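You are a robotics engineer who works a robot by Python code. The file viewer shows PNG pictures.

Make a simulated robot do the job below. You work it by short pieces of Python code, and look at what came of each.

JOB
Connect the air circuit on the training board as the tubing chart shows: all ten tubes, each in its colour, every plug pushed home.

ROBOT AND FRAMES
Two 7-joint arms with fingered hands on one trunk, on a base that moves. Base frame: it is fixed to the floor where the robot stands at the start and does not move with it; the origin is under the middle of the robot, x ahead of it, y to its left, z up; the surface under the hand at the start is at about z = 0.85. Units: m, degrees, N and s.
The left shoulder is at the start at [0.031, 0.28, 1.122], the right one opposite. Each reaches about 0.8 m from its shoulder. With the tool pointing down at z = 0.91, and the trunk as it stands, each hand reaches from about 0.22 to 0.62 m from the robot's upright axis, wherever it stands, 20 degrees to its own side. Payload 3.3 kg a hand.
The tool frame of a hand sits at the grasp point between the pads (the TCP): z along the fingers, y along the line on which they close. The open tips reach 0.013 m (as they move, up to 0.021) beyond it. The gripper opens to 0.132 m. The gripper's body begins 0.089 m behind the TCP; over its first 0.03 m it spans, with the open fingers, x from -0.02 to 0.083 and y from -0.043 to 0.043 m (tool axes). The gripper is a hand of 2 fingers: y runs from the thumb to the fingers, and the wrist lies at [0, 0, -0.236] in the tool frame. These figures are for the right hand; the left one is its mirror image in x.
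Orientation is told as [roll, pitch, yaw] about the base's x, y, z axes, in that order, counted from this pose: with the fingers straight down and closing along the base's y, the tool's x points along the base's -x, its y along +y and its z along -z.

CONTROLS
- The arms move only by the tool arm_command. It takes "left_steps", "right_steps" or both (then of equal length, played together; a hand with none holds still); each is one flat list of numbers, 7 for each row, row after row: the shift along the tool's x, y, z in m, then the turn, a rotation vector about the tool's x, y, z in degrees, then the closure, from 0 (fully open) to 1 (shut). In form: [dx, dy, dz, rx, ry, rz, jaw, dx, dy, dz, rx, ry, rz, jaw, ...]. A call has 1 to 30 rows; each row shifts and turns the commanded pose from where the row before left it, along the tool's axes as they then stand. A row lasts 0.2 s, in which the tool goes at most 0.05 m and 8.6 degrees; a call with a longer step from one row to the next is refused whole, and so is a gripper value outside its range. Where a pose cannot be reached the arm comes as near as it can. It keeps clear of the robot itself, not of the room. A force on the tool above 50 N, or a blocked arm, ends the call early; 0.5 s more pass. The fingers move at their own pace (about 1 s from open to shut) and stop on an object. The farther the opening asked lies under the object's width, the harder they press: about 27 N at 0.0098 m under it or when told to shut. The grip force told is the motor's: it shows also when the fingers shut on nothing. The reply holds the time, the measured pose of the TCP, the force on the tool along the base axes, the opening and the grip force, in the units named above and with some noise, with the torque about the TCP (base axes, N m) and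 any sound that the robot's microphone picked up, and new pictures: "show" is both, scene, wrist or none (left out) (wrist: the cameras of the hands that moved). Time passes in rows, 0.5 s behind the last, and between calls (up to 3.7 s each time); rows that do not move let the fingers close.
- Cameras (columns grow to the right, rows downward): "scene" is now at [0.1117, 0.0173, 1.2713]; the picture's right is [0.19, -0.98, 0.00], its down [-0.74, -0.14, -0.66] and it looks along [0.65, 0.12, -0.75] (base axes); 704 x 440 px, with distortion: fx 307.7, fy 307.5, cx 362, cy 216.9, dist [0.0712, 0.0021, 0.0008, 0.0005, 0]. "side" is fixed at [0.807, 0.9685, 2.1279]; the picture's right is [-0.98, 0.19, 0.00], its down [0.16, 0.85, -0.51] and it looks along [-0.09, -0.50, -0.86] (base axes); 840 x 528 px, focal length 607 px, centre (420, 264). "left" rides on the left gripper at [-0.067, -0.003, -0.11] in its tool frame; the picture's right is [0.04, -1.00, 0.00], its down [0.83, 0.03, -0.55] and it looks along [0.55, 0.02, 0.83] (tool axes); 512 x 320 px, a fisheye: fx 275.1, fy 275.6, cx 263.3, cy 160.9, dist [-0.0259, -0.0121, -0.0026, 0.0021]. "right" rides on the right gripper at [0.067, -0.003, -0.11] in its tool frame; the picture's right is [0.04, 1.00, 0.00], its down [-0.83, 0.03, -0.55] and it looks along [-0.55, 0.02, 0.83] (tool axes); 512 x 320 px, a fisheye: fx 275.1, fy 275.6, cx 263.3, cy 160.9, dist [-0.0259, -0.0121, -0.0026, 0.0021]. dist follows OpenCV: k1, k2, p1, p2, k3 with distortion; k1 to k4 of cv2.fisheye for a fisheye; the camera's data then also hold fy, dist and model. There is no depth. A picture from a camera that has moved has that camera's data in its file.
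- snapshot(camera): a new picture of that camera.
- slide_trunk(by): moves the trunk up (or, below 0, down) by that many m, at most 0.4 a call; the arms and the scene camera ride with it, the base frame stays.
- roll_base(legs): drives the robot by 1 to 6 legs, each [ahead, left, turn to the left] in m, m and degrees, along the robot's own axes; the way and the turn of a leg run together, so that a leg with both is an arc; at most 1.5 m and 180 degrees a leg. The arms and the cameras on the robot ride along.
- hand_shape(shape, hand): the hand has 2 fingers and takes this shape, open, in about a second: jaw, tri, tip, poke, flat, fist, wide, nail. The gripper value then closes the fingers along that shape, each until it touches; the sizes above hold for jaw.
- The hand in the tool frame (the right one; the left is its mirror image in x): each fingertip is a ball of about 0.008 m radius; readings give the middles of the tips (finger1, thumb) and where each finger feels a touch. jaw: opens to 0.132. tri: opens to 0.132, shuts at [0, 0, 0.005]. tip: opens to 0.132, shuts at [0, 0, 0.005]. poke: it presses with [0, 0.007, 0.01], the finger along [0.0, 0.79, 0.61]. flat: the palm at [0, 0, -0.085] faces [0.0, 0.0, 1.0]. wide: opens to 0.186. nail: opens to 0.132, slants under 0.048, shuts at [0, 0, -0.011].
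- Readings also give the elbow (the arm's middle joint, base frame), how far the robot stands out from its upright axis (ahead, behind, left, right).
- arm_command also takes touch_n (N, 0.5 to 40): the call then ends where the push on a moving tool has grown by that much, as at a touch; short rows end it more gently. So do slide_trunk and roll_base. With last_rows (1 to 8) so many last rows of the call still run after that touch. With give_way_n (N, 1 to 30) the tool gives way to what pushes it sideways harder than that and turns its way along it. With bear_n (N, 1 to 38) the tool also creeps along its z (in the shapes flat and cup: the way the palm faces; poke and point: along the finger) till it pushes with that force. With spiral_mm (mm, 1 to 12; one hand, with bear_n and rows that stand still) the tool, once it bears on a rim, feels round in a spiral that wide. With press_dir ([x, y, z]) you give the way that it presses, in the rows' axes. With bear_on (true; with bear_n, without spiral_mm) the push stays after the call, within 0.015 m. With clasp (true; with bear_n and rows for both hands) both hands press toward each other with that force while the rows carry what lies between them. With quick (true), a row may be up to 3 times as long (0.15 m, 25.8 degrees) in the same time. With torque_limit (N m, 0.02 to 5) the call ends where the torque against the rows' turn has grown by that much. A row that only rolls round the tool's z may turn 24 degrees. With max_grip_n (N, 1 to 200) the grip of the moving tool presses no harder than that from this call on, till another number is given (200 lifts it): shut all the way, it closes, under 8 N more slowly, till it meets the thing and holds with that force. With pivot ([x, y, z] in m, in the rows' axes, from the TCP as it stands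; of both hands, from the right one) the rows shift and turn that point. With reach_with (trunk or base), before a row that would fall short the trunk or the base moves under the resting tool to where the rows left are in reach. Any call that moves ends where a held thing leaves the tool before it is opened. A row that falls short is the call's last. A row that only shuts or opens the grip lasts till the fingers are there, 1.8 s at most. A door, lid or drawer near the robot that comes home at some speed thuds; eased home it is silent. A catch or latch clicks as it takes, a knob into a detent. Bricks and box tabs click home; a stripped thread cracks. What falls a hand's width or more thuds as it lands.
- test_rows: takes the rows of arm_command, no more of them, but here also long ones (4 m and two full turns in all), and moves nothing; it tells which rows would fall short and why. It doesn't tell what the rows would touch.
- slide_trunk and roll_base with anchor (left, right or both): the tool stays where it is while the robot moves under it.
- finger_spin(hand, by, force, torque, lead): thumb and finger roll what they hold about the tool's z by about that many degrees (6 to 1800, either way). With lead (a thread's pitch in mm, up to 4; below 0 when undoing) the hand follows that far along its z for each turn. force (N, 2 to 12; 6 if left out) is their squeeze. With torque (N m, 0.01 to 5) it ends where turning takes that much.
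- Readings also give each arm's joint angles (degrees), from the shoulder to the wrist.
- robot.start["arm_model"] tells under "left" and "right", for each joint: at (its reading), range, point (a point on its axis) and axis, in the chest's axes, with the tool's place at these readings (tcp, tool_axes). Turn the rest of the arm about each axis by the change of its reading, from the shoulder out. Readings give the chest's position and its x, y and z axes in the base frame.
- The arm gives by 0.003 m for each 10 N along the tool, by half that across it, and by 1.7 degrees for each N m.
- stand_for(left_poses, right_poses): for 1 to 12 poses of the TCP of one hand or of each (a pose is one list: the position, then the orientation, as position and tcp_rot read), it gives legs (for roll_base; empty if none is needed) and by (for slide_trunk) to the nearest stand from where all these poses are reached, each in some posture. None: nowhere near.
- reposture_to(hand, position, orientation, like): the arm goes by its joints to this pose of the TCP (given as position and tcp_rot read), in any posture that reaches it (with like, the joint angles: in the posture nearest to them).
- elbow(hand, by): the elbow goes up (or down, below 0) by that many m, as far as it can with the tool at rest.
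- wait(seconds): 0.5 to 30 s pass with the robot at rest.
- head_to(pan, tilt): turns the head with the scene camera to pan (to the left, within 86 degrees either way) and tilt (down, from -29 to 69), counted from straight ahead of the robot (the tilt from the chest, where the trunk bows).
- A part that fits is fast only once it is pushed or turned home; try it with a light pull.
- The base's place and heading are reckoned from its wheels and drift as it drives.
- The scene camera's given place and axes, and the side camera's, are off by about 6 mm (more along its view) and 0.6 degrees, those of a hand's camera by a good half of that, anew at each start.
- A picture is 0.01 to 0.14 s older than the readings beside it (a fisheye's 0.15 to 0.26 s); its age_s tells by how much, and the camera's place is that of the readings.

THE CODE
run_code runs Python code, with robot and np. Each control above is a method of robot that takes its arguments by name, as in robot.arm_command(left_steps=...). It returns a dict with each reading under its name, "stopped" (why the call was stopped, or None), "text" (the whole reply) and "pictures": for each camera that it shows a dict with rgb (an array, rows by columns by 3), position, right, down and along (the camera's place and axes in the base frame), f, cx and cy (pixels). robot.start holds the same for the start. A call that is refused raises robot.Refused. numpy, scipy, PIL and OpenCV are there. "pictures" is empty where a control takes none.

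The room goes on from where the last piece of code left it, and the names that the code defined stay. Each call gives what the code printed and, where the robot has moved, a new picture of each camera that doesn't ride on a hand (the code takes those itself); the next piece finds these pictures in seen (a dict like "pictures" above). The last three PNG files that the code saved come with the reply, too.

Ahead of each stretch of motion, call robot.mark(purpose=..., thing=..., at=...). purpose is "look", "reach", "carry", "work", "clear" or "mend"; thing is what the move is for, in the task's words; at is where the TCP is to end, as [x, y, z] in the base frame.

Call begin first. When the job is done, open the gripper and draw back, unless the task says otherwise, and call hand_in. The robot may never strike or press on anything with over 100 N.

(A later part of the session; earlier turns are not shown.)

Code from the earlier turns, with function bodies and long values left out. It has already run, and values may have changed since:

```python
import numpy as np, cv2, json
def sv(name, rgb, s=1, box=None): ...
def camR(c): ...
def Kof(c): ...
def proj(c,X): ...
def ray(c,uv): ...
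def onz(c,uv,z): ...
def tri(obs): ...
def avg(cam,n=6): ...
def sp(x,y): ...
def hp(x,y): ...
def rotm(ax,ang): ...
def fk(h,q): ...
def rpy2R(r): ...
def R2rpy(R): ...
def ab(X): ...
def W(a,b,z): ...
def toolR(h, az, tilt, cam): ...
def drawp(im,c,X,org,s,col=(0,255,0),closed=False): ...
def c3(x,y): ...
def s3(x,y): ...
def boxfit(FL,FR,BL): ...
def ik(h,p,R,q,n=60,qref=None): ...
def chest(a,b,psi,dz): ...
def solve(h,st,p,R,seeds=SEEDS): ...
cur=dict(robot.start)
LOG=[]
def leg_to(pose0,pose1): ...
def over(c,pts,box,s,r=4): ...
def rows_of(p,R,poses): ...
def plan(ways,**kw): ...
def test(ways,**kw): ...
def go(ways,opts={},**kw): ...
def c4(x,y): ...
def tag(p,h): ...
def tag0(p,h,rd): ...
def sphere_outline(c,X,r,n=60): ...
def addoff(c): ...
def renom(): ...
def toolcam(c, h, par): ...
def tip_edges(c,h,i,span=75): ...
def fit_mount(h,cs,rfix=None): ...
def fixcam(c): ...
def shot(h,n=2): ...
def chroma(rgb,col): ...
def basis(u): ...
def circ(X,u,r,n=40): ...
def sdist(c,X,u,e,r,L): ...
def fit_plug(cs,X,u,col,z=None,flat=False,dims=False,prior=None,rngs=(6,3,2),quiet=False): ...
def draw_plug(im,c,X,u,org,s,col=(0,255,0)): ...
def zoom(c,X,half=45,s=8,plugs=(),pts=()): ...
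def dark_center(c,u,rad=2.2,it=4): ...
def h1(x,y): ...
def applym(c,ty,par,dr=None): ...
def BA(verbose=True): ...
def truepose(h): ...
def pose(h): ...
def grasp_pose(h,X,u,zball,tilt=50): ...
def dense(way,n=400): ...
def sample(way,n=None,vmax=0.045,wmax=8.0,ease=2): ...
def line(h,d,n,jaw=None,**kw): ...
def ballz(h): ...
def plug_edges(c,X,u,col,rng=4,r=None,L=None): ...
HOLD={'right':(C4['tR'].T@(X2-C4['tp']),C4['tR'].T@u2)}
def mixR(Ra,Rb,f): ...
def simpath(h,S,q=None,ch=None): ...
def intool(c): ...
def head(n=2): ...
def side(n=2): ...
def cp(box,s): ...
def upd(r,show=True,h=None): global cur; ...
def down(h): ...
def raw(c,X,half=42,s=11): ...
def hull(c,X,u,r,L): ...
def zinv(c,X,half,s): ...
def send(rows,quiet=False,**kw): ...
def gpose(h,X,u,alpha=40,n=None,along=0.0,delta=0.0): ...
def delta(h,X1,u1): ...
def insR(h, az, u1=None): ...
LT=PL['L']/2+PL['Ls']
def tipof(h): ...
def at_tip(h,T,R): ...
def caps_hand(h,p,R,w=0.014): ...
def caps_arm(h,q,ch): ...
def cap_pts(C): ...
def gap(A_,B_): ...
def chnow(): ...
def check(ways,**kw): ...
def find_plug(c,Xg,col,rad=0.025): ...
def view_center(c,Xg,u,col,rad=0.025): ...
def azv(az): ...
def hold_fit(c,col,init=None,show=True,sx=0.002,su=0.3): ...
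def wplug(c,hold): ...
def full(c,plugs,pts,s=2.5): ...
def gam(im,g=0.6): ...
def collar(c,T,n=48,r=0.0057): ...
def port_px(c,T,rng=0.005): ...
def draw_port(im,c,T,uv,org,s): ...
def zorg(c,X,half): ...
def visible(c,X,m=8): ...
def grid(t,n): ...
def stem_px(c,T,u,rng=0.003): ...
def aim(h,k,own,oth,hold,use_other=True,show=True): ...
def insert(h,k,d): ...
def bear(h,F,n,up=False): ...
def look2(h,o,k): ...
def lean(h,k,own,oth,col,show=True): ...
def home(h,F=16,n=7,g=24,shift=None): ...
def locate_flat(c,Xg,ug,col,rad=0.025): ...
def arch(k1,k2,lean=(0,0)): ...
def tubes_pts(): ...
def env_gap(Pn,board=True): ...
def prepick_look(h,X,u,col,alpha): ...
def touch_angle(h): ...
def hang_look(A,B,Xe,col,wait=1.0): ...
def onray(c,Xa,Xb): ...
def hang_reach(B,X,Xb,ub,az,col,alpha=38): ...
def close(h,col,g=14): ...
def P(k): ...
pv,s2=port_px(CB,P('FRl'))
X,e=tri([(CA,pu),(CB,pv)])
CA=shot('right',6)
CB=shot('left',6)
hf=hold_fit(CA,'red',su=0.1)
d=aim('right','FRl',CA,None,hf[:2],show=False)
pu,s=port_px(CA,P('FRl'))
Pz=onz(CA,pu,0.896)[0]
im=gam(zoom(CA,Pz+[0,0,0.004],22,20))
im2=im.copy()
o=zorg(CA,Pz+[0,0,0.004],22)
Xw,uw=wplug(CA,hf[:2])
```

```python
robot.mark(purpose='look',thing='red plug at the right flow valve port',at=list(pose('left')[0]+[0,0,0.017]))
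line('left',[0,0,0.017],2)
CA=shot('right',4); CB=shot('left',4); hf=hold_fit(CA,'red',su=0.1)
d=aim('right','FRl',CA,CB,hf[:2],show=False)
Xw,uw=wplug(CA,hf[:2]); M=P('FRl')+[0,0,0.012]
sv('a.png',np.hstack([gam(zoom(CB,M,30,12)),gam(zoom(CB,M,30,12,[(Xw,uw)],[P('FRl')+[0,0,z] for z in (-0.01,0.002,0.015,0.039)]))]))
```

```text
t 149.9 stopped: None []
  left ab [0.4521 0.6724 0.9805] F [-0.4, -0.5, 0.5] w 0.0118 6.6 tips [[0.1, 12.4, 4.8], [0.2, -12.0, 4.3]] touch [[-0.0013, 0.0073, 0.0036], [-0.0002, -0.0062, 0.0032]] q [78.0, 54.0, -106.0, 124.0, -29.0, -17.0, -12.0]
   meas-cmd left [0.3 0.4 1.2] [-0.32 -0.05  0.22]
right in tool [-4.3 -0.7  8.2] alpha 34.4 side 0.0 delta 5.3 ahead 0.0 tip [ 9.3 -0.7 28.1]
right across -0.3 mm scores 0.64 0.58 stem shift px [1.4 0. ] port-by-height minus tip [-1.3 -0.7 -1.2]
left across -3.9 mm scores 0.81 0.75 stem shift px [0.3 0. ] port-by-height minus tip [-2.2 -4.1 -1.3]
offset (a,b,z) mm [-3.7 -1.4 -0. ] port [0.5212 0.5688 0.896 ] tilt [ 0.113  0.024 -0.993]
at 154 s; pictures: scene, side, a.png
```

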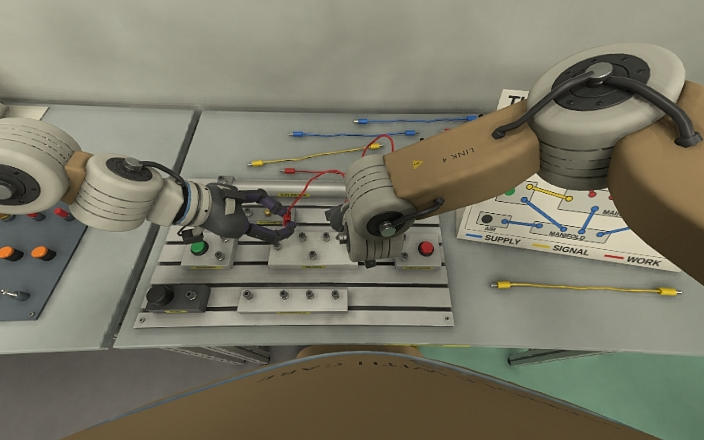

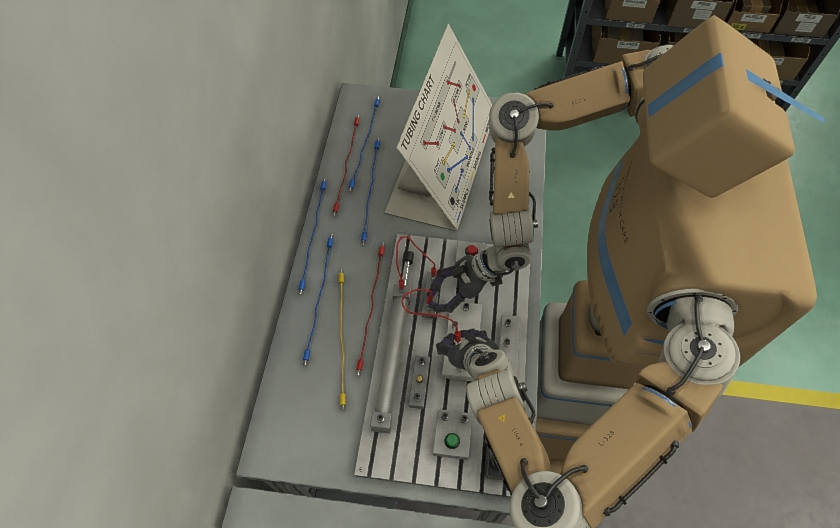

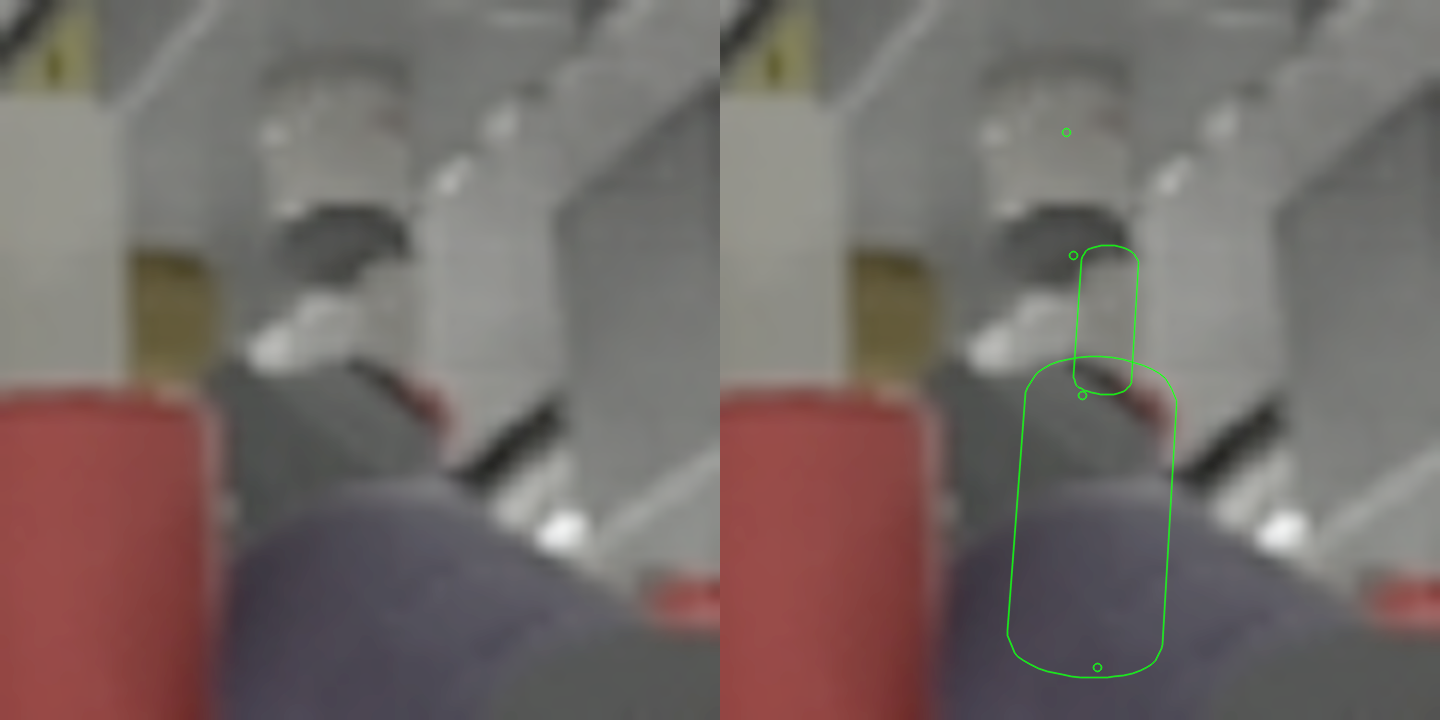

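```python
HOLD['right']=hf[:2]; p,R=pose('right'); Tn=p+R@tipof('right')+d+[0,0,0.004]
RA=insR('right',15); pA=at_tip('right',Tn,RA)
robot.mark(purpose='mend',thing='red plug into right flow valve port',at=list(pA))
go({'right':[(pA,RA,1)]},vmax=0.005,wmax=3)
CA=shot('right',3); CB=shot('left',3); HOLD['right']=hold_fit(CA,'red',su=0.1)[:2]
d=aim('right','FRl',CA,CB,HOLD['right'])
```

```text
t 155.2 stopped: None []
  right ab [0.5121 0.5657 0.9299] F [0.0, -0.1, -0.3] w 0.0078 5.2 tips [[0.4, 11.2, 5.3], [0.1, -13.0, 5.1]] touch [[-0.0017, 0.0052, 0.0057], [-0.0018, -0.0073, 0.0056]] q [82.0, -12.0, -113.0, 85.0, -62.0, -41.0, 80.0]
   meas-cmd right [ 1.  -0.3  0.3] [ 0.27  0.13 -0.17]
  err right [ 1.  -0.3  0.3] 0.35
right in tool [-4.9 -0.7  9. ] alpha 38.3 side 0.1 delta 6.2 ahead -0.1 tip [10.1 -0.7 27.9]
right across -0.8 mm scores 0.64 0.81 stem shift px [0.9 0. ] port-by-height minus tip [ 1.9 -0.3 -5.3]
left across 3.2 mm scores 0.86 0.52 stem shift px [-2.7  0.3] port-by-height minus tip [ 4.3 -1.2 -5.4]
offset (a,b,z) mm [ 3.6  0.2 -6.4] port [0.5249 0.5686 0.8936] tilt [-0.069 -0.012 -0.998]
at 155 s; pictures: scene, side, a.png
```

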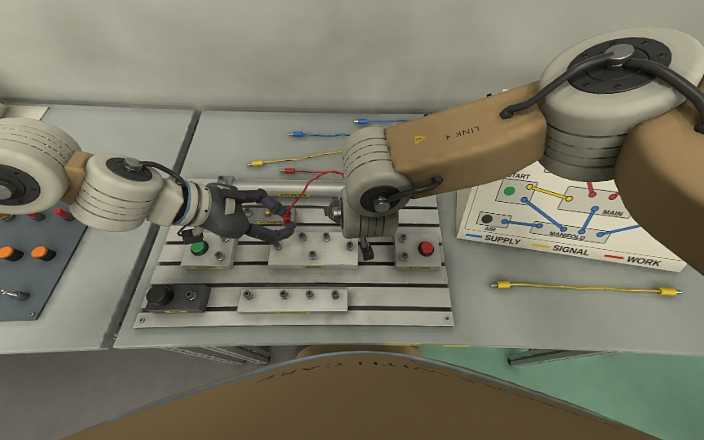

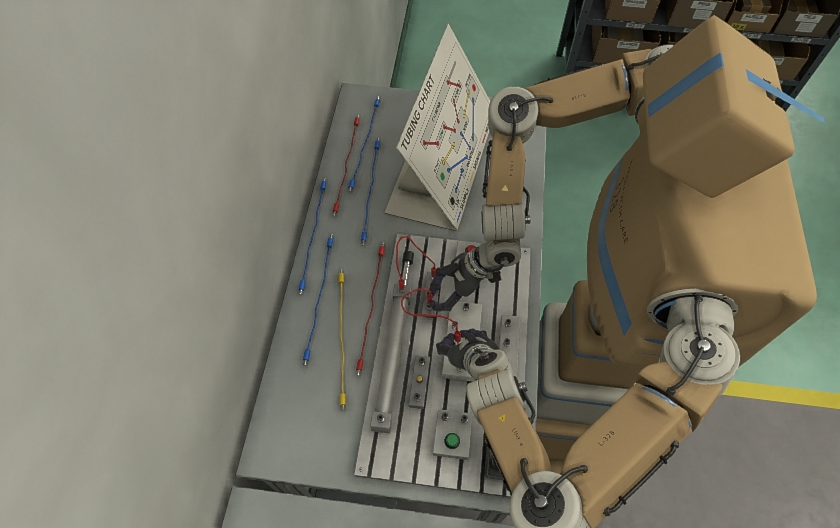

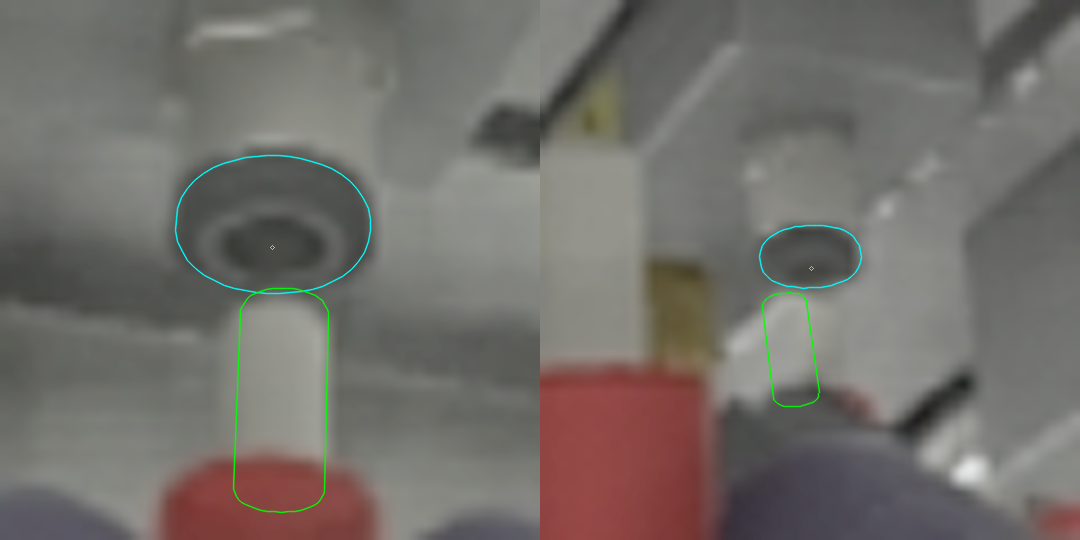

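```python
d=W(0.0003,-0.0007,-0.0043)
robot.mark(purpose='work',thing='red plug into right flow valve port',at=list(pose('right')[0]+d+[0,0,-0.012]))
dep=insert('right','FRl',d)
CA=shot('right'); CB=shot('left'); print(touch_angle('right')); hf=hold_fit(CA,'red',su=0.1)
sv('a.png',gam(np.hstack([zoom(CA,P('FRl')+[0,0,0.012],45,6),zoom(CB,P('FRl')+[0,0,0.012],30,9)])))
```

```text
t 157.1 stopped: stopped in row 6 (right hand): the force on the tool changed by as much as was asked; the commanded pose now lies on the row's line, as far along as the tool got []
  right ab [0.5142 0.5654 0.924 ] F [-0.1, -1.2, -0.6] w 0.0047 9.7 tips [[-0.4, 5.2, 2.1], [0.0, -6.7, 3.0]] touch None q [81.0, -12.0, -114.0, 85.0, -61.0, -41.0, 79.0]
depth 0.4
None
right in tool [-1.2 -0.   2.1] alpha 35.4 side -4.5 delta -0.8 ahead -3.3 tip [12.7 -1.9 21.7]
at 157 s; pictures: scene, side, a.png
```

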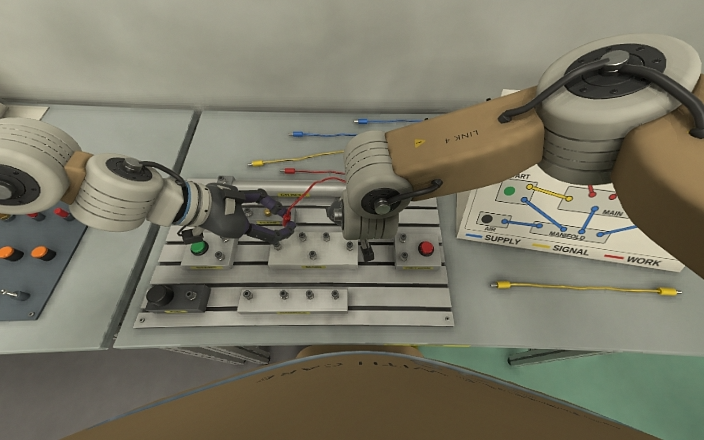

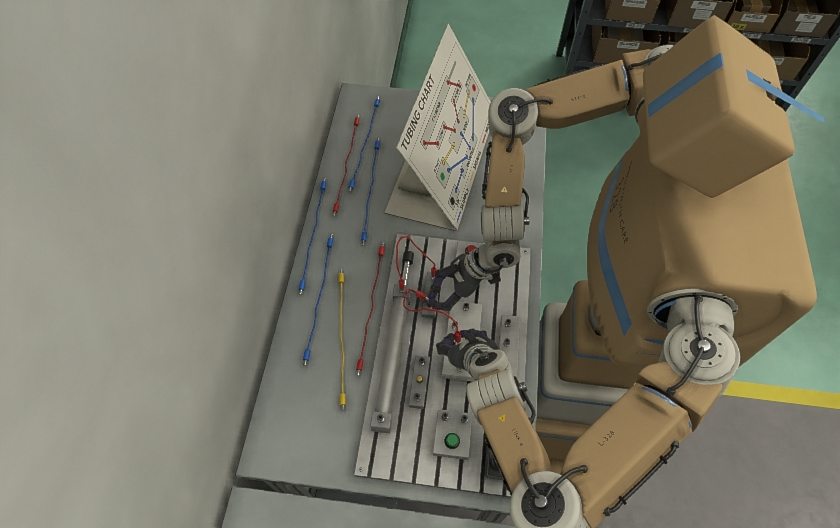

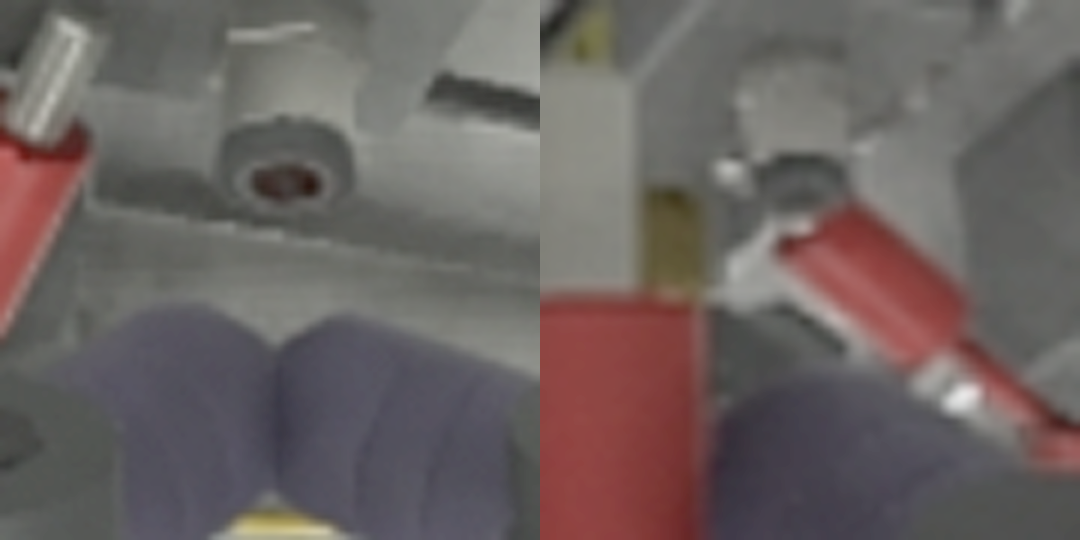

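```python
CA=shot('right'); CB=shot('left'); S=side(); hf=hold_fit(CB,'red',su=0.1); HOLD['left']=hf[:2]
sv('a.png',np.vstack([cv2.resize(gam(CB['rgb']),None,fx=1.6,fy=1.6),cv2.resize(gam(CA['rgb']),None,fx=1.6,fy=1.6)])); sv('c.png',zoom(S,P('FRl'),70,6))
```

```text
left in tool [-1.7 -0.4  0.6] alpha 62.3 side -0.9 delta -4.8 ahead -0.6 tip [-23.   -0.8  11.9]
at 157 s; pictures: a.png, c.png
```

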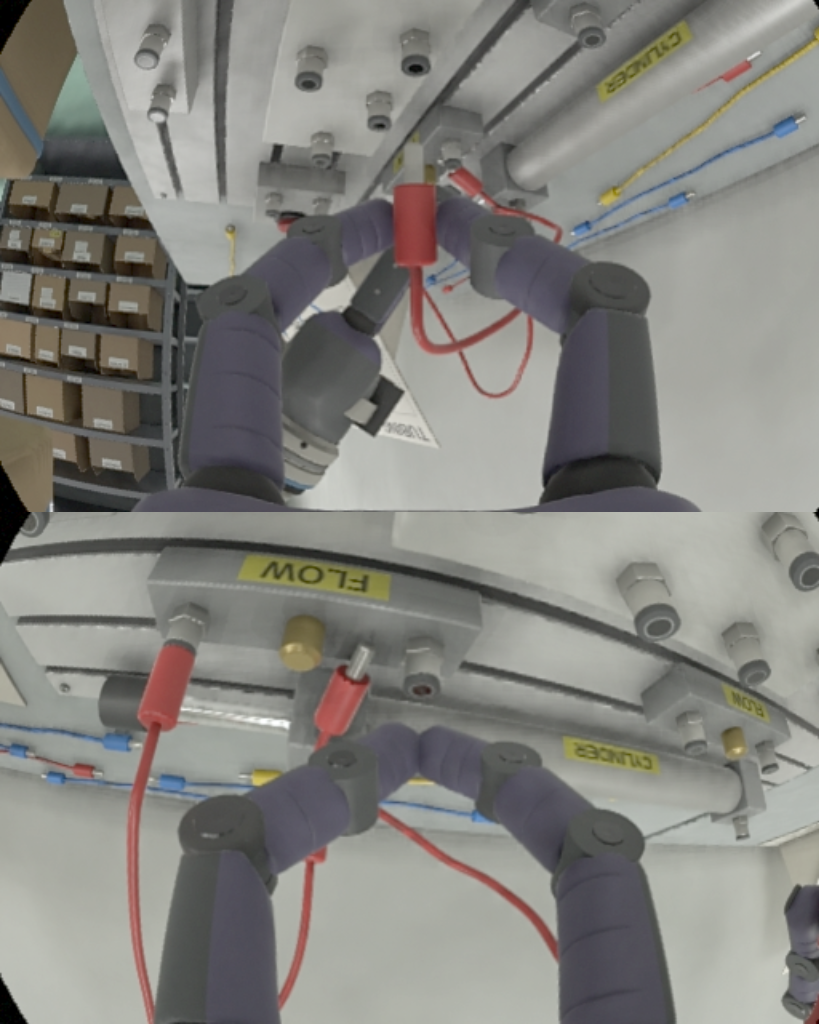

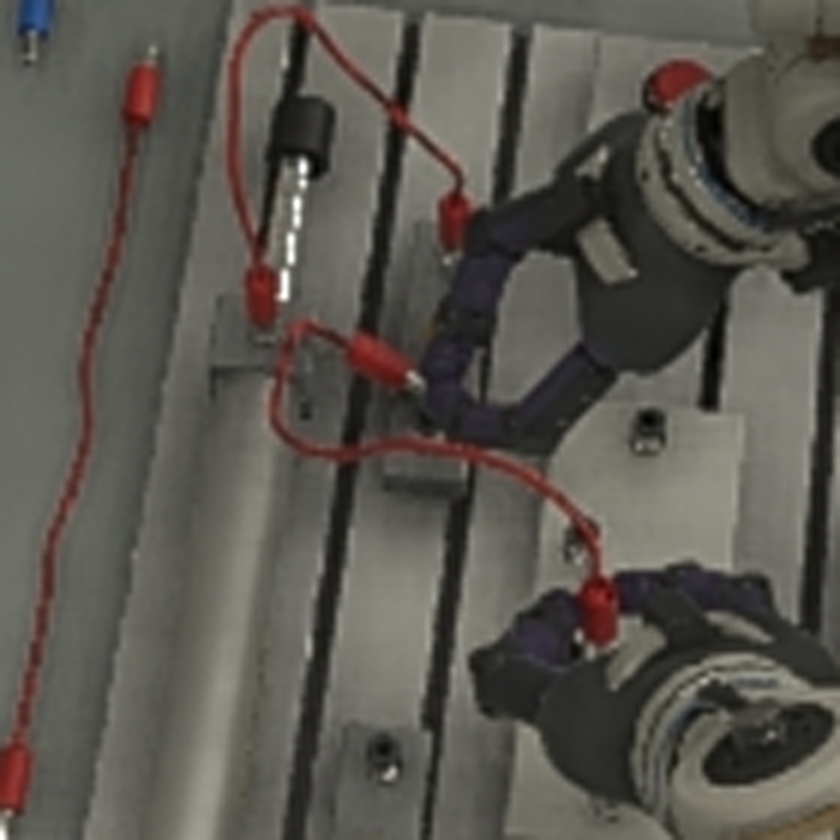

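```python
for L in LOG:
    if 'left_fingertips' not in L: continue
    s='%6.1f '%L['time']
    for h in('left','right'):
        tp=np.array(L[h+'_fingertips'])*1000; t=L.get(h+'_touch')
        s+=' | %s F%5.1f w%5.1f ap%5.1f z %4.1f %4.1f Fz%5.1f'%(h[0],L[h+'_finger_force'],L[h+'_grip_width']*1000,tp[0,1]-tp[1,1],tp[0,2],tp[1,2],L[h+'_contact_force'][2])
    print(s,'S' if L['stopped'] else '')
```

```text
4.6 Fz  2.2 
  16.9  | l F  0.1 w131.9 ap148.8 z  5.1  4.8 Fz -0.1 | r F 12.0 w  9.1 ap 22.3 z  5.0  4.4 Fz  0.1 
  18.7  | l F  0.1 w131.9 ap148.8 z  5.1  4.8 Fz -0.4 | r F 17.1 w  0.0 ap 14.1 z  5.1  5.0 Fz  0.4 S
  20.4  | l F  0.1 w131.9 ap148.8 z  5.1  4.8 Fz -0.3 | r F  0.1 w 25.4 ap 42.6 z  4.8  5.1 Fz -0.3 
  21.7  | l F  0.0 w131.9 ap148.8 z  5.1  4.8 Fz -0.6 | r F  0.1 w 25.5 ap 42.6 z  4.8  5.1 Fz  0.2 
  22.4  | l F  0.0 w131.9 ap148.8 z  5.1  4.8 Fz -0.1 | r F  0.0 w 25.5 ap 42.6 z  4.8  5.1 Fz -0.5 
  24.4  | l F  0.1 w131.9 ap148.8 z  5.1  4.8 Fz  0.5 | r F  4.4 w  4.4 ap 22.9 z  4.9  4.9 Fz  2.6 
  25.0  | l F  0.0 w131.9 ap148.8 z  5.1  4.8 Fz  0.1 | r F  5.4 w  4.4 ap 22.9 z  4.9  4.9 Fz  2.1 
  26.1  | l F  0.0 w131.9 ap148.8 z  5.1  4.8 Fz  0.1 | r F  0.1 w 19.3 ap 37.0 z  5.5  5.1 Fz -0.3 
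  27.4  | l F  0.1 w131.9 ap148.8 z  5.1  4.8 Fz  0.7 | r F  0.0 w 20.3 ap 35.8 z  5.5  3.4 Fz  2.8 S
  28.5  | l F  0.0 w131.9 ap148.8 z  5.1  4.8 Fz  0.1 | r F  2.9 w 10.0 ap 24.4 z  5.0  3.9 Fz  2.0 
  29.4  | l F  0.1 w131.9 ap148.8 z  5.1  4.8 Fz  0.6 | r F  2.9 w  7.2 ap 25.2 z  6.4  5.0 Fz -0.2 
  30.4  | l F  0.0 w131.9 ap148.8 z  5.1  4.8 Fz -0.1 | r F  2.9 w  7.2 ap 25.2 z  6.4  5.0 Fz  0.4 
  31.4  | l F  0.1 w131.9 ap148.8 z  5.1  4.8 Fz  0.6 | r F  2.5 w  7.2 ap 25.2 z  6.4  5.0 Fz  0.2 
  34.8  | l F  0.0 w131.9 ap148.8 z  5.1  4.8 Fz -0.2 | r F  3.2 w  0.0 ap 14.0 z  5.9  5.5 Fz -0.7 S
  37.3  | l F  0.1 w131.9 ap148.8 z  5.1  4.8 Fz  0.1 | r F  0.1 w 25.4 ap 43.4 z  4.7  4.1 Fz  0.2 
  39.2  | l F  0.0 w131.9 ap148.8 z  5.1  4.8 Fz  0.0 | r F  0.0 w 25.5 ap 43.4 z  4.7  4.1 Fz  0.0 
  39.7  | l F  0.1 w131.9 ap148.8 z  5.1  4.8 Fz -0.3 | r F  0.0 w 25.5 ap 43.4 z  4.7  4.1 Fz  0.0 
  40.2  | l F  0.0 w131.9 ap148.8 z  5.1  4.8 Fz -0.1 | r F  0.0 w 25.5 ap 43.4 z  4.7  4.1 Fz  0.6 
  40.7  | l F  0.1 w131.9 ap148.8 z  5.1  4.8 Fz  0.2 | r F  0.0 w 26.3 ap 43.4 z  4.7  4.1 Fz  0.8 
  42.5  | l F  0.1 w131.9 ap148.8 z  5.1  4.8 Fz  0.3 | r F  9.4 w 10.4 ap 24.5 z  5.9  4.0 Fz  0.2 
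  44.4  | l F  0.1 w131.9 ap148.8 z  5.1  4.8 Fz  0.1 | r F  9.9 w 10.4 ap 25.2 z  5.9  5.1 Fz  0.2 
  47.1  | l F  0.0 w131.9 ap148.8 z  5.1  4.8 Fz  0.5 | r F  9.7 w 10.1 ap 25.2 z  5.9  5.1 Fz -0.5 
  49.6  | l F  0.2 w131.9 ap148.8 z  5.1  4.8 Fz -0.8 | r F  9.7 w 10.1 ap 25.2 z  5.9  5.1 Fz -0.4 
  51.6  | l F  0.2 w131.9 ap148.8 z  5.1  4.8 Fz  0.1 | r F 10.0 w 10.1 ap 25.2 z  5.9  5.1 Fz  0.2 
  55.5  | l F  0.1 w131.9 ap148.8 z  5.1  4.8 Fz  0.7 | r F 16.5 w 10.3 ap 23.2 z  3.8  3.5 Fz  0.4 
  60.4  | l F  0.1 w 32.0 ap 48.3 z  4.9  5.2 Fz -0.7 | r F 15.8 w 10.3 ap 23.2 z  3.8  3.5 Fz  0.8 
  62.8  | l F  0.0 w 32.0 ap 48.3 z  4.9  5.2 Fz  0.2 | r F 15.9 w 10.3 ap 23.2 z  3.8  3.5 Fz -0.7 
  64.2  | l F  0.1 w 25.5 ap 42.7 z  5.3  5.4 Fz -0.1 | r F 16.0 w 10.3 ap 23.2 z  3.8  3.5 Fz  0.0 
  65.6  | l F 14.7 w  9.7 ap 23.8 z  4.8  4.1 Fz  0.6 | r F 16.5 w 10.3 ap 23.2 z  3.8  3.5 Fz -0.7 
  69.2  | l F 14.8 w  9.8 ap 23.8 z  4.8  4.1 Fz  0.1 | r F 15.7 w 10.3 ap 23.2 z  3.8  3.5 Fz -0.2 
  71.7  | l F 14.3 w  9.6 ap 23.8 z  4.8  4.1 Fz  0.1 | r F 16.1 w 10.3 ap 23.2 z  3.8  3.5 Fz -0.7 S
  73.0  | l F 15.3 w 10.3 ap 23.0 z  4.3  4.0 Fz 10.7 | r F 16.0 w 10.3 ap 23.2 z  3.8  3.5 Fz  0.2 
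  74.8  | l F 24.6 w 10.7 ap 21.8 z  4.6  4.0 Fz 10.3 | r F 16.2 w 10.3 ap 23.2 z  3.8  3.5 Fz -0.3 
  76.4  | l F 24.2 w  8.7 ap 21.9 z  4.7  4.3 Fz -4.2 | r F 16.3 w 10.3 ap 23.2 z  3.8  3.5 Fz -0.3 
  78.2  | l F  0.1 w 29.4 ap 44.5 z  5.5  5.8 Fz -0.3 | r F 16.1 w 10.3 ap 23.2 z  3.8  3.5 Fz -0.3 
  79.5  | l F  0.1 w 29.5 ap 44.5 z  5.5  5.8 Fz  0.3 | r F 15.2 w 10.3 ap 23.2 z  3.8  3.5 Fz -0.3 
  81.7  | l F  0.1 w 29.5 ap 44.5 z  5.5  5.8 Fz  0.1 | r F 16.1 w 10.6 ap 23.2 z  3.8  3.5 Fz -0.8 S
  83.5  | l F  0.1 w 29.5 ap 44.5 z  5.5  5.8 Fz -0.5 | r F 24.3 w 10.6 ap 22.4 z  3.8  4.3 Fz 16.1 
  85.2  | l F  0.0 w 29.5 ap 44.5 z  5.5  5.8 Fz  0.7 | r F 26.9 w 11.4 ap 22.7 z  3.8  3.0 Fz 21.4 
  87.0  | l F  0.0 w 29.5 ap 44.5 z  5.5  5.8 Fz  0.2 | r F 26.9 w 11.3 ap 22.7 z  3.8  3.0 Fz 14.7 
  88.2  | l F  0.0 w 29.5 ap 44.5 z  5.5  5.8 Fz -0.4 | r F 26.3 w 10.8 ap 23.0 z  3.8  3.8 Fz -6.9 
  89.0  | l F  0.0 w 29.5 ap 44.5 z  5.5  5.8 Fz -0.5 | r F 27.2 w 11.3 ap 22.9 z  3.8  3.8 Fz 10.1 
  90.4  | l F  0.1 w 29.5 ap 44.5 z  5.5  5.8 Fz -0.2 | r F  0.1 w 28.8 ap 45.4 z  4.6  3.7 Fz  0.0 
  91.7  | l F  0.1 w 29.5 ap 44.5 z  5.5  5.8 Fz  0.4 | r F  0.0 w 29.5 ap 46.2 z  4.6  4.1 Fz -0.1 
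  92.2  | l F  0.1 w 29.5 ap 44.5 z  5.5  5.8 Fz  0.6 | r F  0.1 w 29.5 ap 46.2 z  4.6  4.1 Fz -0.9 
  94.8  | l F 11.8 w  7.8 ap 24.3 z  4.2  4.5 Fz  0.9 | r F  0.1 w 29.5 ap 46.2 z  4.6  4.1 Fz -0.4 
  96.8  | l F 26.2 w  9.2 ap 22.6 z  4.1  3.6 Fz 17.2 | r F  0.0 w 29.5 ap 46.2 z  4.6  4.1 Fz  0.2 
  97.5  | l F 26.4 w  9.1 ap 22.6 z  4.1  3.6 Fz 10.7 | r F  0.1 w 29.5 ap 46.2 z  4.6  4.1 Fz  0.0 
  99.3  | l F 25.6 w  9.0 ap 22.6 z  4.1  3.6 Fz  0.6 | r F  0.1 w 29.5 ap 46.2 z  4.6  4.1 Fz -0.6 
 100.6  | l F 11.6 w  8.7 ap 22.0 z  4.5  3.6 Fz -0.9 | r F  0.0 w 29.5 ap 46.2 z  4.6  4.1 Fz -0.6 
 101.9  | l F 26.2 w  7.1 ap 22.0 z  4.5  3.6 Fz -5.3 | r F  0.1 w 29.5 ap 46.2 z  4.6  4.1 Fz -0.2 
 103.3  | l F 26.3 w  7.2 ap 21.8 z  4.5  3.9 Fz -4.2 | r F  0.1 w 29.5 ap 46.2 z  4.6  4.1 Fz -0.4 
 104.3  | l F  6.7 w  8.0 ap 25.0 z  5.2  5.2 Fz  0.7 | r F  0.1 w 29.5 ap 46.2 z  4.6  4.1 Fz  0.2 
 106.3  | l F 12.4 w  8.5 ap 21.7 z  4.3  3.7 Fz -2.5 | r F  0.1 w 29.5 ap 46.2 z  4.6  4.1 Fz -0.2 S
 108.3  | l F 25.6 w  9.0 ap 21.5 z  3.7  4.3 Fz 16.2 | r F  0.0 w 29.5 ap 46.2 z  4.6  4.1 Fz -0.2 
 109.1  | l F 26.1 w  8.9 ap 22.2 z  3.7  4.3 Fz  3.0 | r F  0.1 w 29.5 ap 46.2 z  4.6  4.1 Fz -0.2 
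 110.1  | l F 26.1 w  8.4 ap 21.5 z  4.7  4.3 Fz -3.1 | r F  0.0 w 29.5 ap 46.2 z  4.6  4.1 Fz -0.2 
 111.3  | l F 25.8 w  8.3 ap 21.5 z  4.7  4.3 Fz -5.9 | r F  0.1 w 29.5 ap 46.2 z  4.6  4.1 Fz -0.2 
 113.0  | l F 25.7 w  8.3 ap 21.5 z  4.7  4.3 Fz -7.2 | r F  0.0 w 29.5 ap 46.2 z  4.6  4.1 Fz -0.3 
 115.0  | l F  0.1 w 29.9 ap 45.7 z  4.2  4.6 Fz -0.5 | r F  0.1 w 29.5 ap 46.2 z  4.6  4.1 Fz  0.7 
 120.0  | l F  0.0 w 29.9 ap 45.7 z  4.2  4.6 Fz  0.0 | r F  0.1 w 25.1 ap 41.3 z  5.0  5.1 Fz  0.5 
 121.2  | l F  0.0 w 29.9 ap 45.7 z  4.2  4.6 Fz  0.2 | r F  0.0 w 25.1 ap 41.3 z  5.0  5.1 Fz -0.7 
 122.6  | l F  0.0 w 29.9 ap 45.7 z  4.2  4.6 Fz -0.2 | r F  0.1 w 25.3 ap 42.7 z  5.0  5.1 Fz  4.6 
 123.9  | l F  0.1 w 29.9 ap 45.7 z  4.2  4.6 Fz -0.3 | r F 11.7 w  8.2 ap 24.5 z  5.3  4.9 Fz  2.4 
 130.0  | l F  0.1 w 29.9 ap 45.7 z  4.2  4.6 Fz -0.8 | r F  5.5 w  7.2 ap 24.5 z  5.3  4.9 Fz -0.8 
 132.0  | l F  0.0 w 29.9 ap 45.7 z  4.2  4.6 Fz  0.2 | r F  5.3 w  7.2 ap 24.5 z  5.3  4.9 Fz  0.2 
 134.1  | l F  0.0 w 29.9 ap 45.7 z  4.2  4.6 Fz  0.0 | r F  5.2 w  7.2 ap 24.5 z  5.3  4.9 Fz -1.0 
 136.2  | l F 12.9 w  8.5 ap 21.8 z  3.9  4.2 Fz  0.2 | r F  4.9 w  7.2 ap 24.5 z  5.3  4.9 Fz  0.0 
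 137.2  | l F  0.1 w 23.2 ap 38.4 z  5.1  3.7 Fz  0.4 | r F  5.4 w  7.2 ap 24.5 z  5.3  4.9 Fz  0.3 
 137.8  | l F  0.0 w 23.9 ap 38.4 z  5.1  3.7 Fz -0.2 | r F  5.2 w  7.2 ap 24.5 z  5.3  4.9 Fz -0.4 
 138.8  | l F  0.0 w 23.9 ap 38.4 z  5.1  3.7 Fz -0.4 | r F  5.7 w  7.2 ap 24.5 z  5.3  4.9 Fz -0.2 
 139.3  | l F  0.1 w 23.9 ap 38.4 z  5.1  3.7 Fz  0.4 | r F  6.0 w  7.2 ap 24.5 z  5.3  4.9 Fz  0.2 
 140.8  | l F  6.1 w 11.6 ap 25.2 z  4.8  3.5 Fz -0.1 | r F  5.5 w  7.2 ap 24.5 z  5.3  4.9 Fz  0.3 
 144.6  | l F  6.2 w 11.0 ap 25.2 z  4.8  3.5 Fz -0.2 | r F  5.3 w  8.0 ap 24.5 z  5.3  4.9 Fz -0.2 
 146.1  | l F  6.4 w 11.0 ap 25.2 z  4.8  3.5 Fz -0.6 | r F  6.0 w  8.0 ap 24.5 z  5.3  4.9 Fz  0.5 
 148.1  | l F  6.6 w 11.8 ap 24.4 z  4.8  4.3 Fz  0.1 | r F  9.0 w  8.1 ap 22.5 z  5.3  3.5 Fz -0.4 S
 149.9  | l F  6.6 w 11.8 ap 24.4 z  4.8  4.3 Fz  0.5 | r F  5.0 w  7.8 ap 24.2 z  5.3  5.1 Fz  0.2 
 155.2  | l F  6.0 w 11.6 ap 24.4 z  4.8  3.2 Fz  0.3 | r F  5.2 w  7.8 ap 24.2 z  5.3  5.1 Fz -0.3 
 157.1  | l F  6.1 w 11.6 ap 24.4 z  4.8  3.2 Fz  0.9 | r F  9.7 w  4.7 ap 11.9 z  2.1  3.0 Fz -0.6 S
at 157 s; pictures: none, as the robot has not moved
```

```python
p,R=pose('left'); print(ab(p),np.degrees(np.arccos(-R[2,2])))
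for az in(-65,-55,-45,-35):
    RB=insR('left',az); pB=at_tip('left',P('VB')+[0,0,-0.013],RB); print(az,end=' '); 
    try: print({k:round(v,3) for k,v in env_gap(cap_pts(caps_hand('left',pB,RB,0.012))).items()},[(round(m),q.round()) for m,q in solve('left',(0.095,0.537,0,0.2),pB,RB)[:1]])
    except Exception as e: print(e)
Rg=toolR('right',25-18,38,'low'); pg=W(0.445,0.53,1.01)
for tilt in(41,25,15):
    RL=toolR('left',-60-18,tilt,'low'); WAY={'left':[(W(0.465,0.65,1.06),mixR(R,RL,0.3),1),(W(0.47,0.615,1.25),RL,1)],'right':[(W(0.47,0.545,0.96),pose('right')[1],0.78),(pg,Rg,0.78)]}
    check(WAY,vmax=0.03)
```

```text
[0.4529 0.6714 0.9801] 41.10590522895905
-65 {'chart': 0.271, 'table': 0.041, 'wall': 0.385, 'parts': 0.0, 'tubes': 0.116} [(39, array([  6.,  30., -26., 104., -45., -12., -64.]))]
-55 {'chart': 0.268, 'table': 0.041, 'wall': 0.395, 'parts': 0.0, 'tubes': 0.115} [(34, array([ -3.,  25., -22., 110., -36., -20., -68.]))]
-45 {'chart': 0.262, 'table': 0.041, 'wall': 0.401, 'parts': 0.0, 'tubes': 0.113} [(30, array([ 28.,  44., -87., 114.,  21., -27., -52.]))]
-35 {'chart': 0.257, 'table': 0.041, 'wall': 0.406, 'parts': -0.009, 'tubes': 0.111} [(29, array([ 21.,  37., -87., 115.,  36., -34., -63.]))]
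left q [117.  40. -82. 126. -62.   9.  38.] ikerr 0.0 {'chart': (0.336, 3), 'table': (0.124, 0), 'wall': (0.372, 8), 'parts': (0.071, 0), 'tubes': (0.157, 3)}
right q [  99.   -9. -115.  121.  -73.  -42.  106.] ikerr 0.0 {'chart': (0.167, 3), 'table': (0.061, 0), 'wall': (0.354, 0), 'parts': (0.017, 0), 'tubes': (0.009, 0)}
arm-arm 0.033 at 0 of 12 end 0.099
   ['every row is in reach']
left q [128.  26. -92. 111. -67.  24.  36.] ikerr 0.0 {'chart': (0.336, 3), 'table': (0.124, 0), 'wall': (0.368, 11), 'parts': (0.071, 0), 'tubes': (0.157, 3)}
right q [  99.   -9. -115.  121.  -73.  -42.  106.] ikerr 0.0 {'chart': (0.167, 3), 'table': (0.061, 0), 'wall': (0.354, 0), 'parts': (0.017, 0), 'tubes': (0.009, 0)}
arm-arm 0.034 at 0 of 12 end 0.096
   ['every row is in reach']
left q [ 134.   16. -100.   99.  -69.   35.   31.] ikerr 0.0 {'chart': (0.336, 3), 'table': (0.124, 0), 'wall': (0.365, 11), 'parts': (0.071, 0), 'tubes': (0.157, 3)}
right q [  99.   -9. -115.  121.  -73.  -42.  106.] ikerr 0.0 {'chart': (0.167, 3), 'table': (0.061, 0), 'wall': (0.354, 0), 'parts': (0.017, 0), 'tubes': (0.009, 0)}
arm-arm 0.034 at 0 of 12 end 0.095
   ['every row is in reach']
at 157 s; pictures: scene, side
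```

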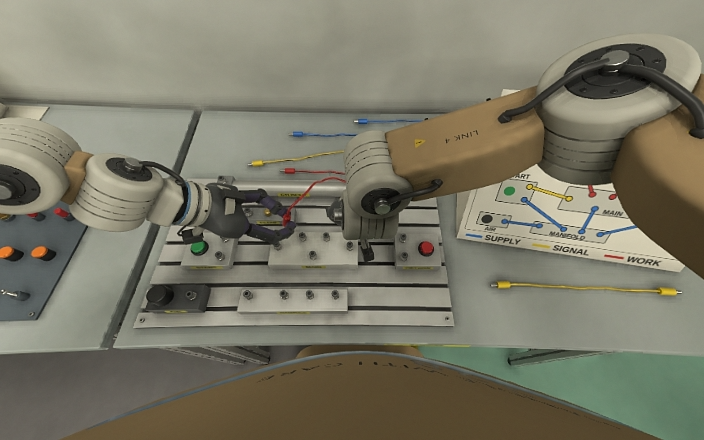

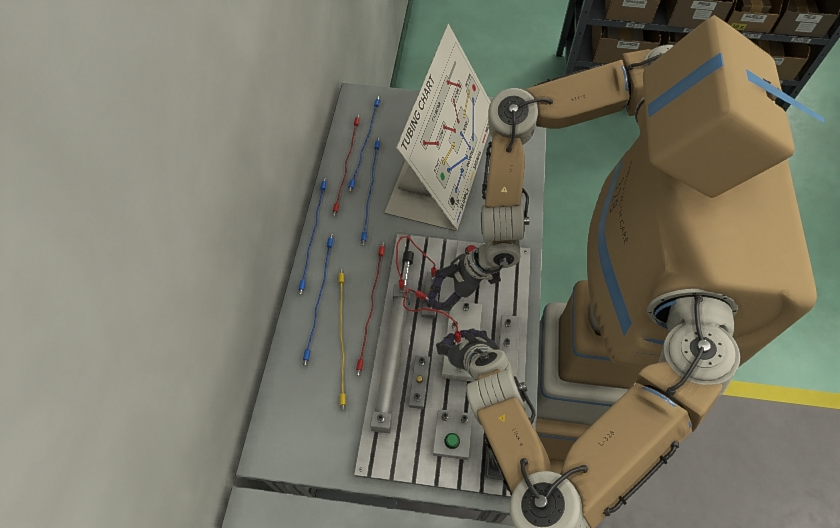

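```python
robot.mark(purpose='mend',thing='slipped plug of the red tube',at=list(pg))
p,R=pose('left')
go({'left':[(p,R,1)],'right':[(W(0.48,0.55,0.95),pose('right')[1],0.78)]},dict(max_grip_n=15),n=4)
print(cur['left_finger_force'])
RL=toolR('left',-60-18,25,'low'); pL=W(0.47,0.615,1.25)
go({'left':[(W(0.465,0.65,1.06),mixR(R,RL,0.3),1),(pL,RL,1)],'right':[(pg,Rg,0.78)]},vmax=0.035)
X,Xb,ub=hang_look('left','right',W(0.49,0.575,1.01),'red',wait=0.5)
```

```text
t 158.5 stopped: None []
  left ab [0.4522 0.6725 0.9803] F [0.6, 0.0, -0.1] w 0.0115 6.3 tips [[0.1, 12.4, 4.8], [0.1, -12.0, 3.2]] touch [[-0.0008, 0.0065, 0.0028], [-0.0013, -0.0052, 0.0026]] q [78.0, 54.0, -106.0, 124.0, -29.0, -17.0, -12.0]
  right ab [0.4806 0.548  0.9507] F [-0.5, 0.7, 0.1] w 0.029 0.0 tips [[0.0, 22.2, 4.5], [0.3, -22.9, 3.7]] touch None q [83.0, -10.0, -110.0, 98.0, -74.0, -44.0, 93.0]
   meas-cmd left [0.2 0.3 1.1] [-0.33 -0.04  0.21]
   meas-cmd right [ 0.7 -1.5  1. ] [ 0.05 -0.    0.14]
  err left [ 0. -0.  0.] 0.01
  err right [ 0.7 -1.5  1. ] 0.15
6.3
t 161.0 stopped: None []
  left ab [0.4695 0.6161 1.2517] F [0.6, 0.2, 0.1] w 0.0097 6.8 tips [[0.2, 11.0, 5.8], [0.4, -12.1, 4.4]] touch [[-0.0015, 0.0057, 0.0026], [-0.0008, -0.0062, 0.0017]] q [126.0, 26.0, -88.0, 111.0, -70.0, 23.0, 36.0]
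  right ab [0.4445 0.529  1.0087] F [0.2, -0.2, 0.1] w 0.029 0.1 tips [[0.0, 22.2, 4.5], [0.3, -22.9, 3.7]] touch None q [99.0, -10.0, -116.0, 121.0, -73.0, -43.0, 108.0]
   meas-cmd left [-0.1  2.3  2.5] [-0.49  0.04  0.33]
   meas-cmd right [ 0.9 -3.   0. ] [-0.14 -0.12  0.03]
  err left [0.1 0.5 1. ] 0.23
  err right [ 0.1 -1.2 -0.9] 0.25
left in tool [-1.6 -0.7  0.2] alpha 66.3 side -0.2 delta -5.2 ahead -0.5 tip [-23.7  -0.8   9.9]
n-offset -2.7 mm, tips 23.1 apart
plug [0.5152 0.5684 1.0407] dir [ 0.037 -0.16  -0.986] r,L 0.0062 0.0242 n 54 rms px 0.47
tri [0.5129 0.5669 1.0403] [array([-0.2, -1.4]), array([ 0.4, -1.6]), array([1. , 0.7])]
at 164 s; pictures: scene, side, a.png
```

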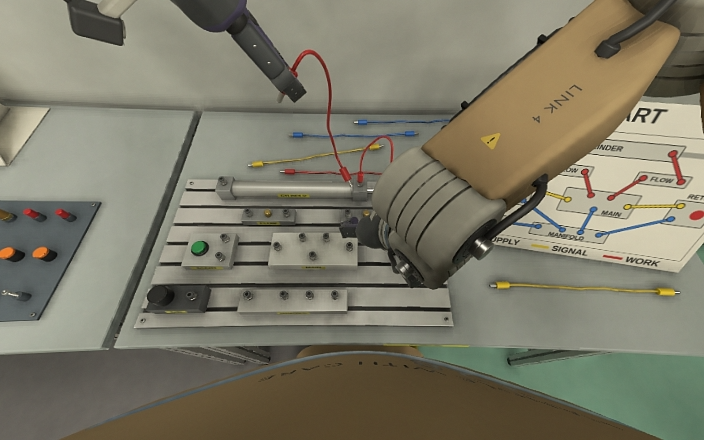

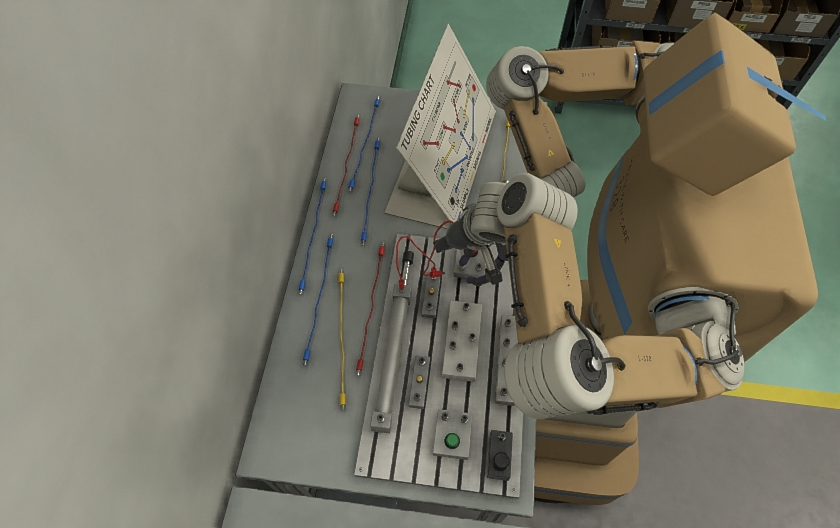

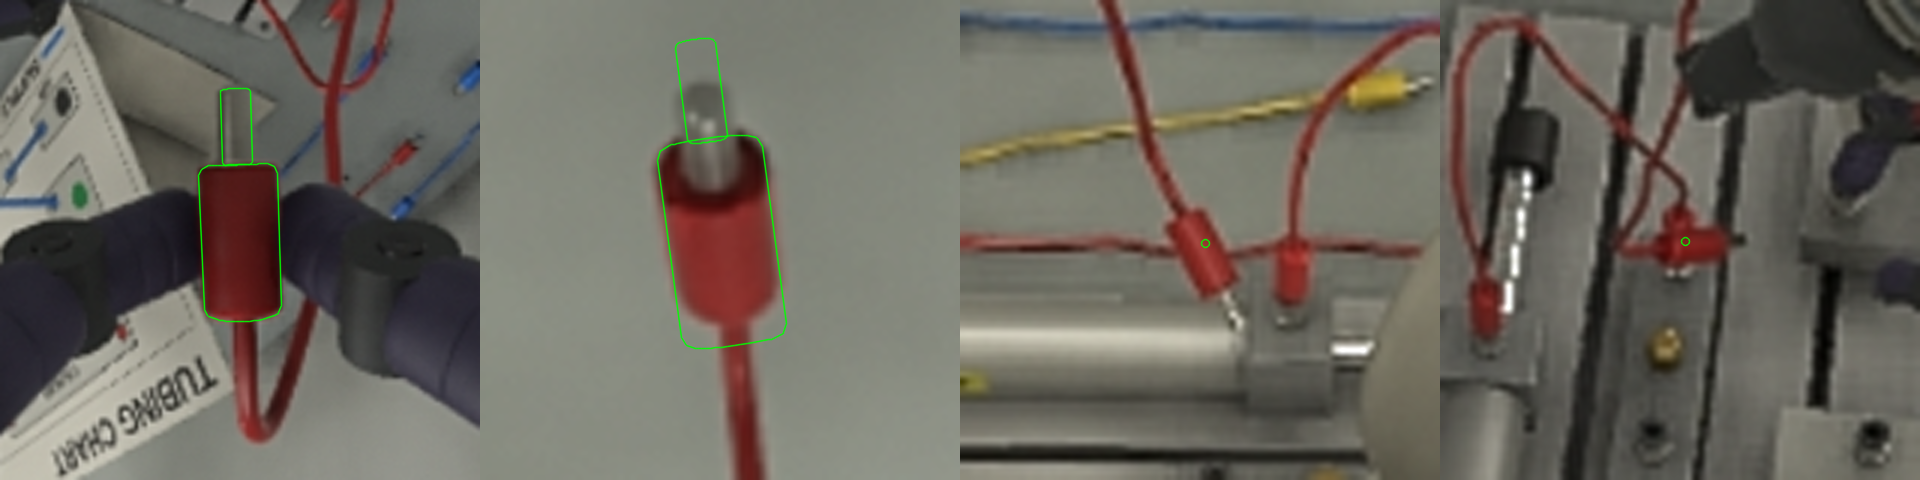

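```python
CB=shot('right'); H=head(2); S=side(2)
u0=W(-0.6,-0.4,-0.65); u0/=np.linalg.norm(u0)
def hang_fit(CB,H,X,u0,col,S=None):
    X1,u1=fit_plug([CB],X,u0,col,prior=lambda x,v:np.r_[(v-u0)/0.3,(x-X)/0.01],quiet=True)
    Xh,uh=fit_plug([H],X,u1,col,prior=lambda x,v:np.r_[(v-u1)/0.3,(np.linalg.norm(x-H['position'])-np.linalg.norm(X-H['position']))/0.002],rngs=(4,3,2),quiet=True)
    n1=np.cross(X1-CB['position'],u1); n2=np.cross(Xh-H['position'],uh); u=np.cross(n1,n2); u/=np.linalg.norm(u); u*=np.sign(u@u1)
    print('own',ab(X1),ab(u1),'head',ab(Xh),ab(uh),'planes',ab(u),'angle between planes',np.degrees(np.arccos(abs(n1@n2)/np.linalg.norm(n1)/np.linalg.norm(n2))).round())
    Xt,e=tri([(CB,proj(CB,X1)[0]),(H,proj(H,Xh)[0])]); print('tri',ab(Xt),e)
    return X1,u1,Xh,uh,Xt,u
X1,u1,Xh,uh,Xt,ut=hang_fit(CB,H,X,u0,'red')
sv('a.png',np.hstack([zoom(CB,X1,40,6,[(X1,u1)]),zoom(H,X,40,6,[(Xh,uh)]),zoom(S,X,40,6,[(Xt,u1)])]))
```

```text
own [0.513  0.5669 1.0392] [-0.684  -0.4735 -0.5549] head [0.5112 0.5676 1.0381] [-0.7048 -0.4587 -0.5412] planes [-0.5714 -0.4409 -0.6922] angle between planes 6.0
tri [0.5111 0.5669 1.039 ] [array([ 1.2, -0.3]), array([ 0.4, -0.3])]
at 164 s; pictures: a.png
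```

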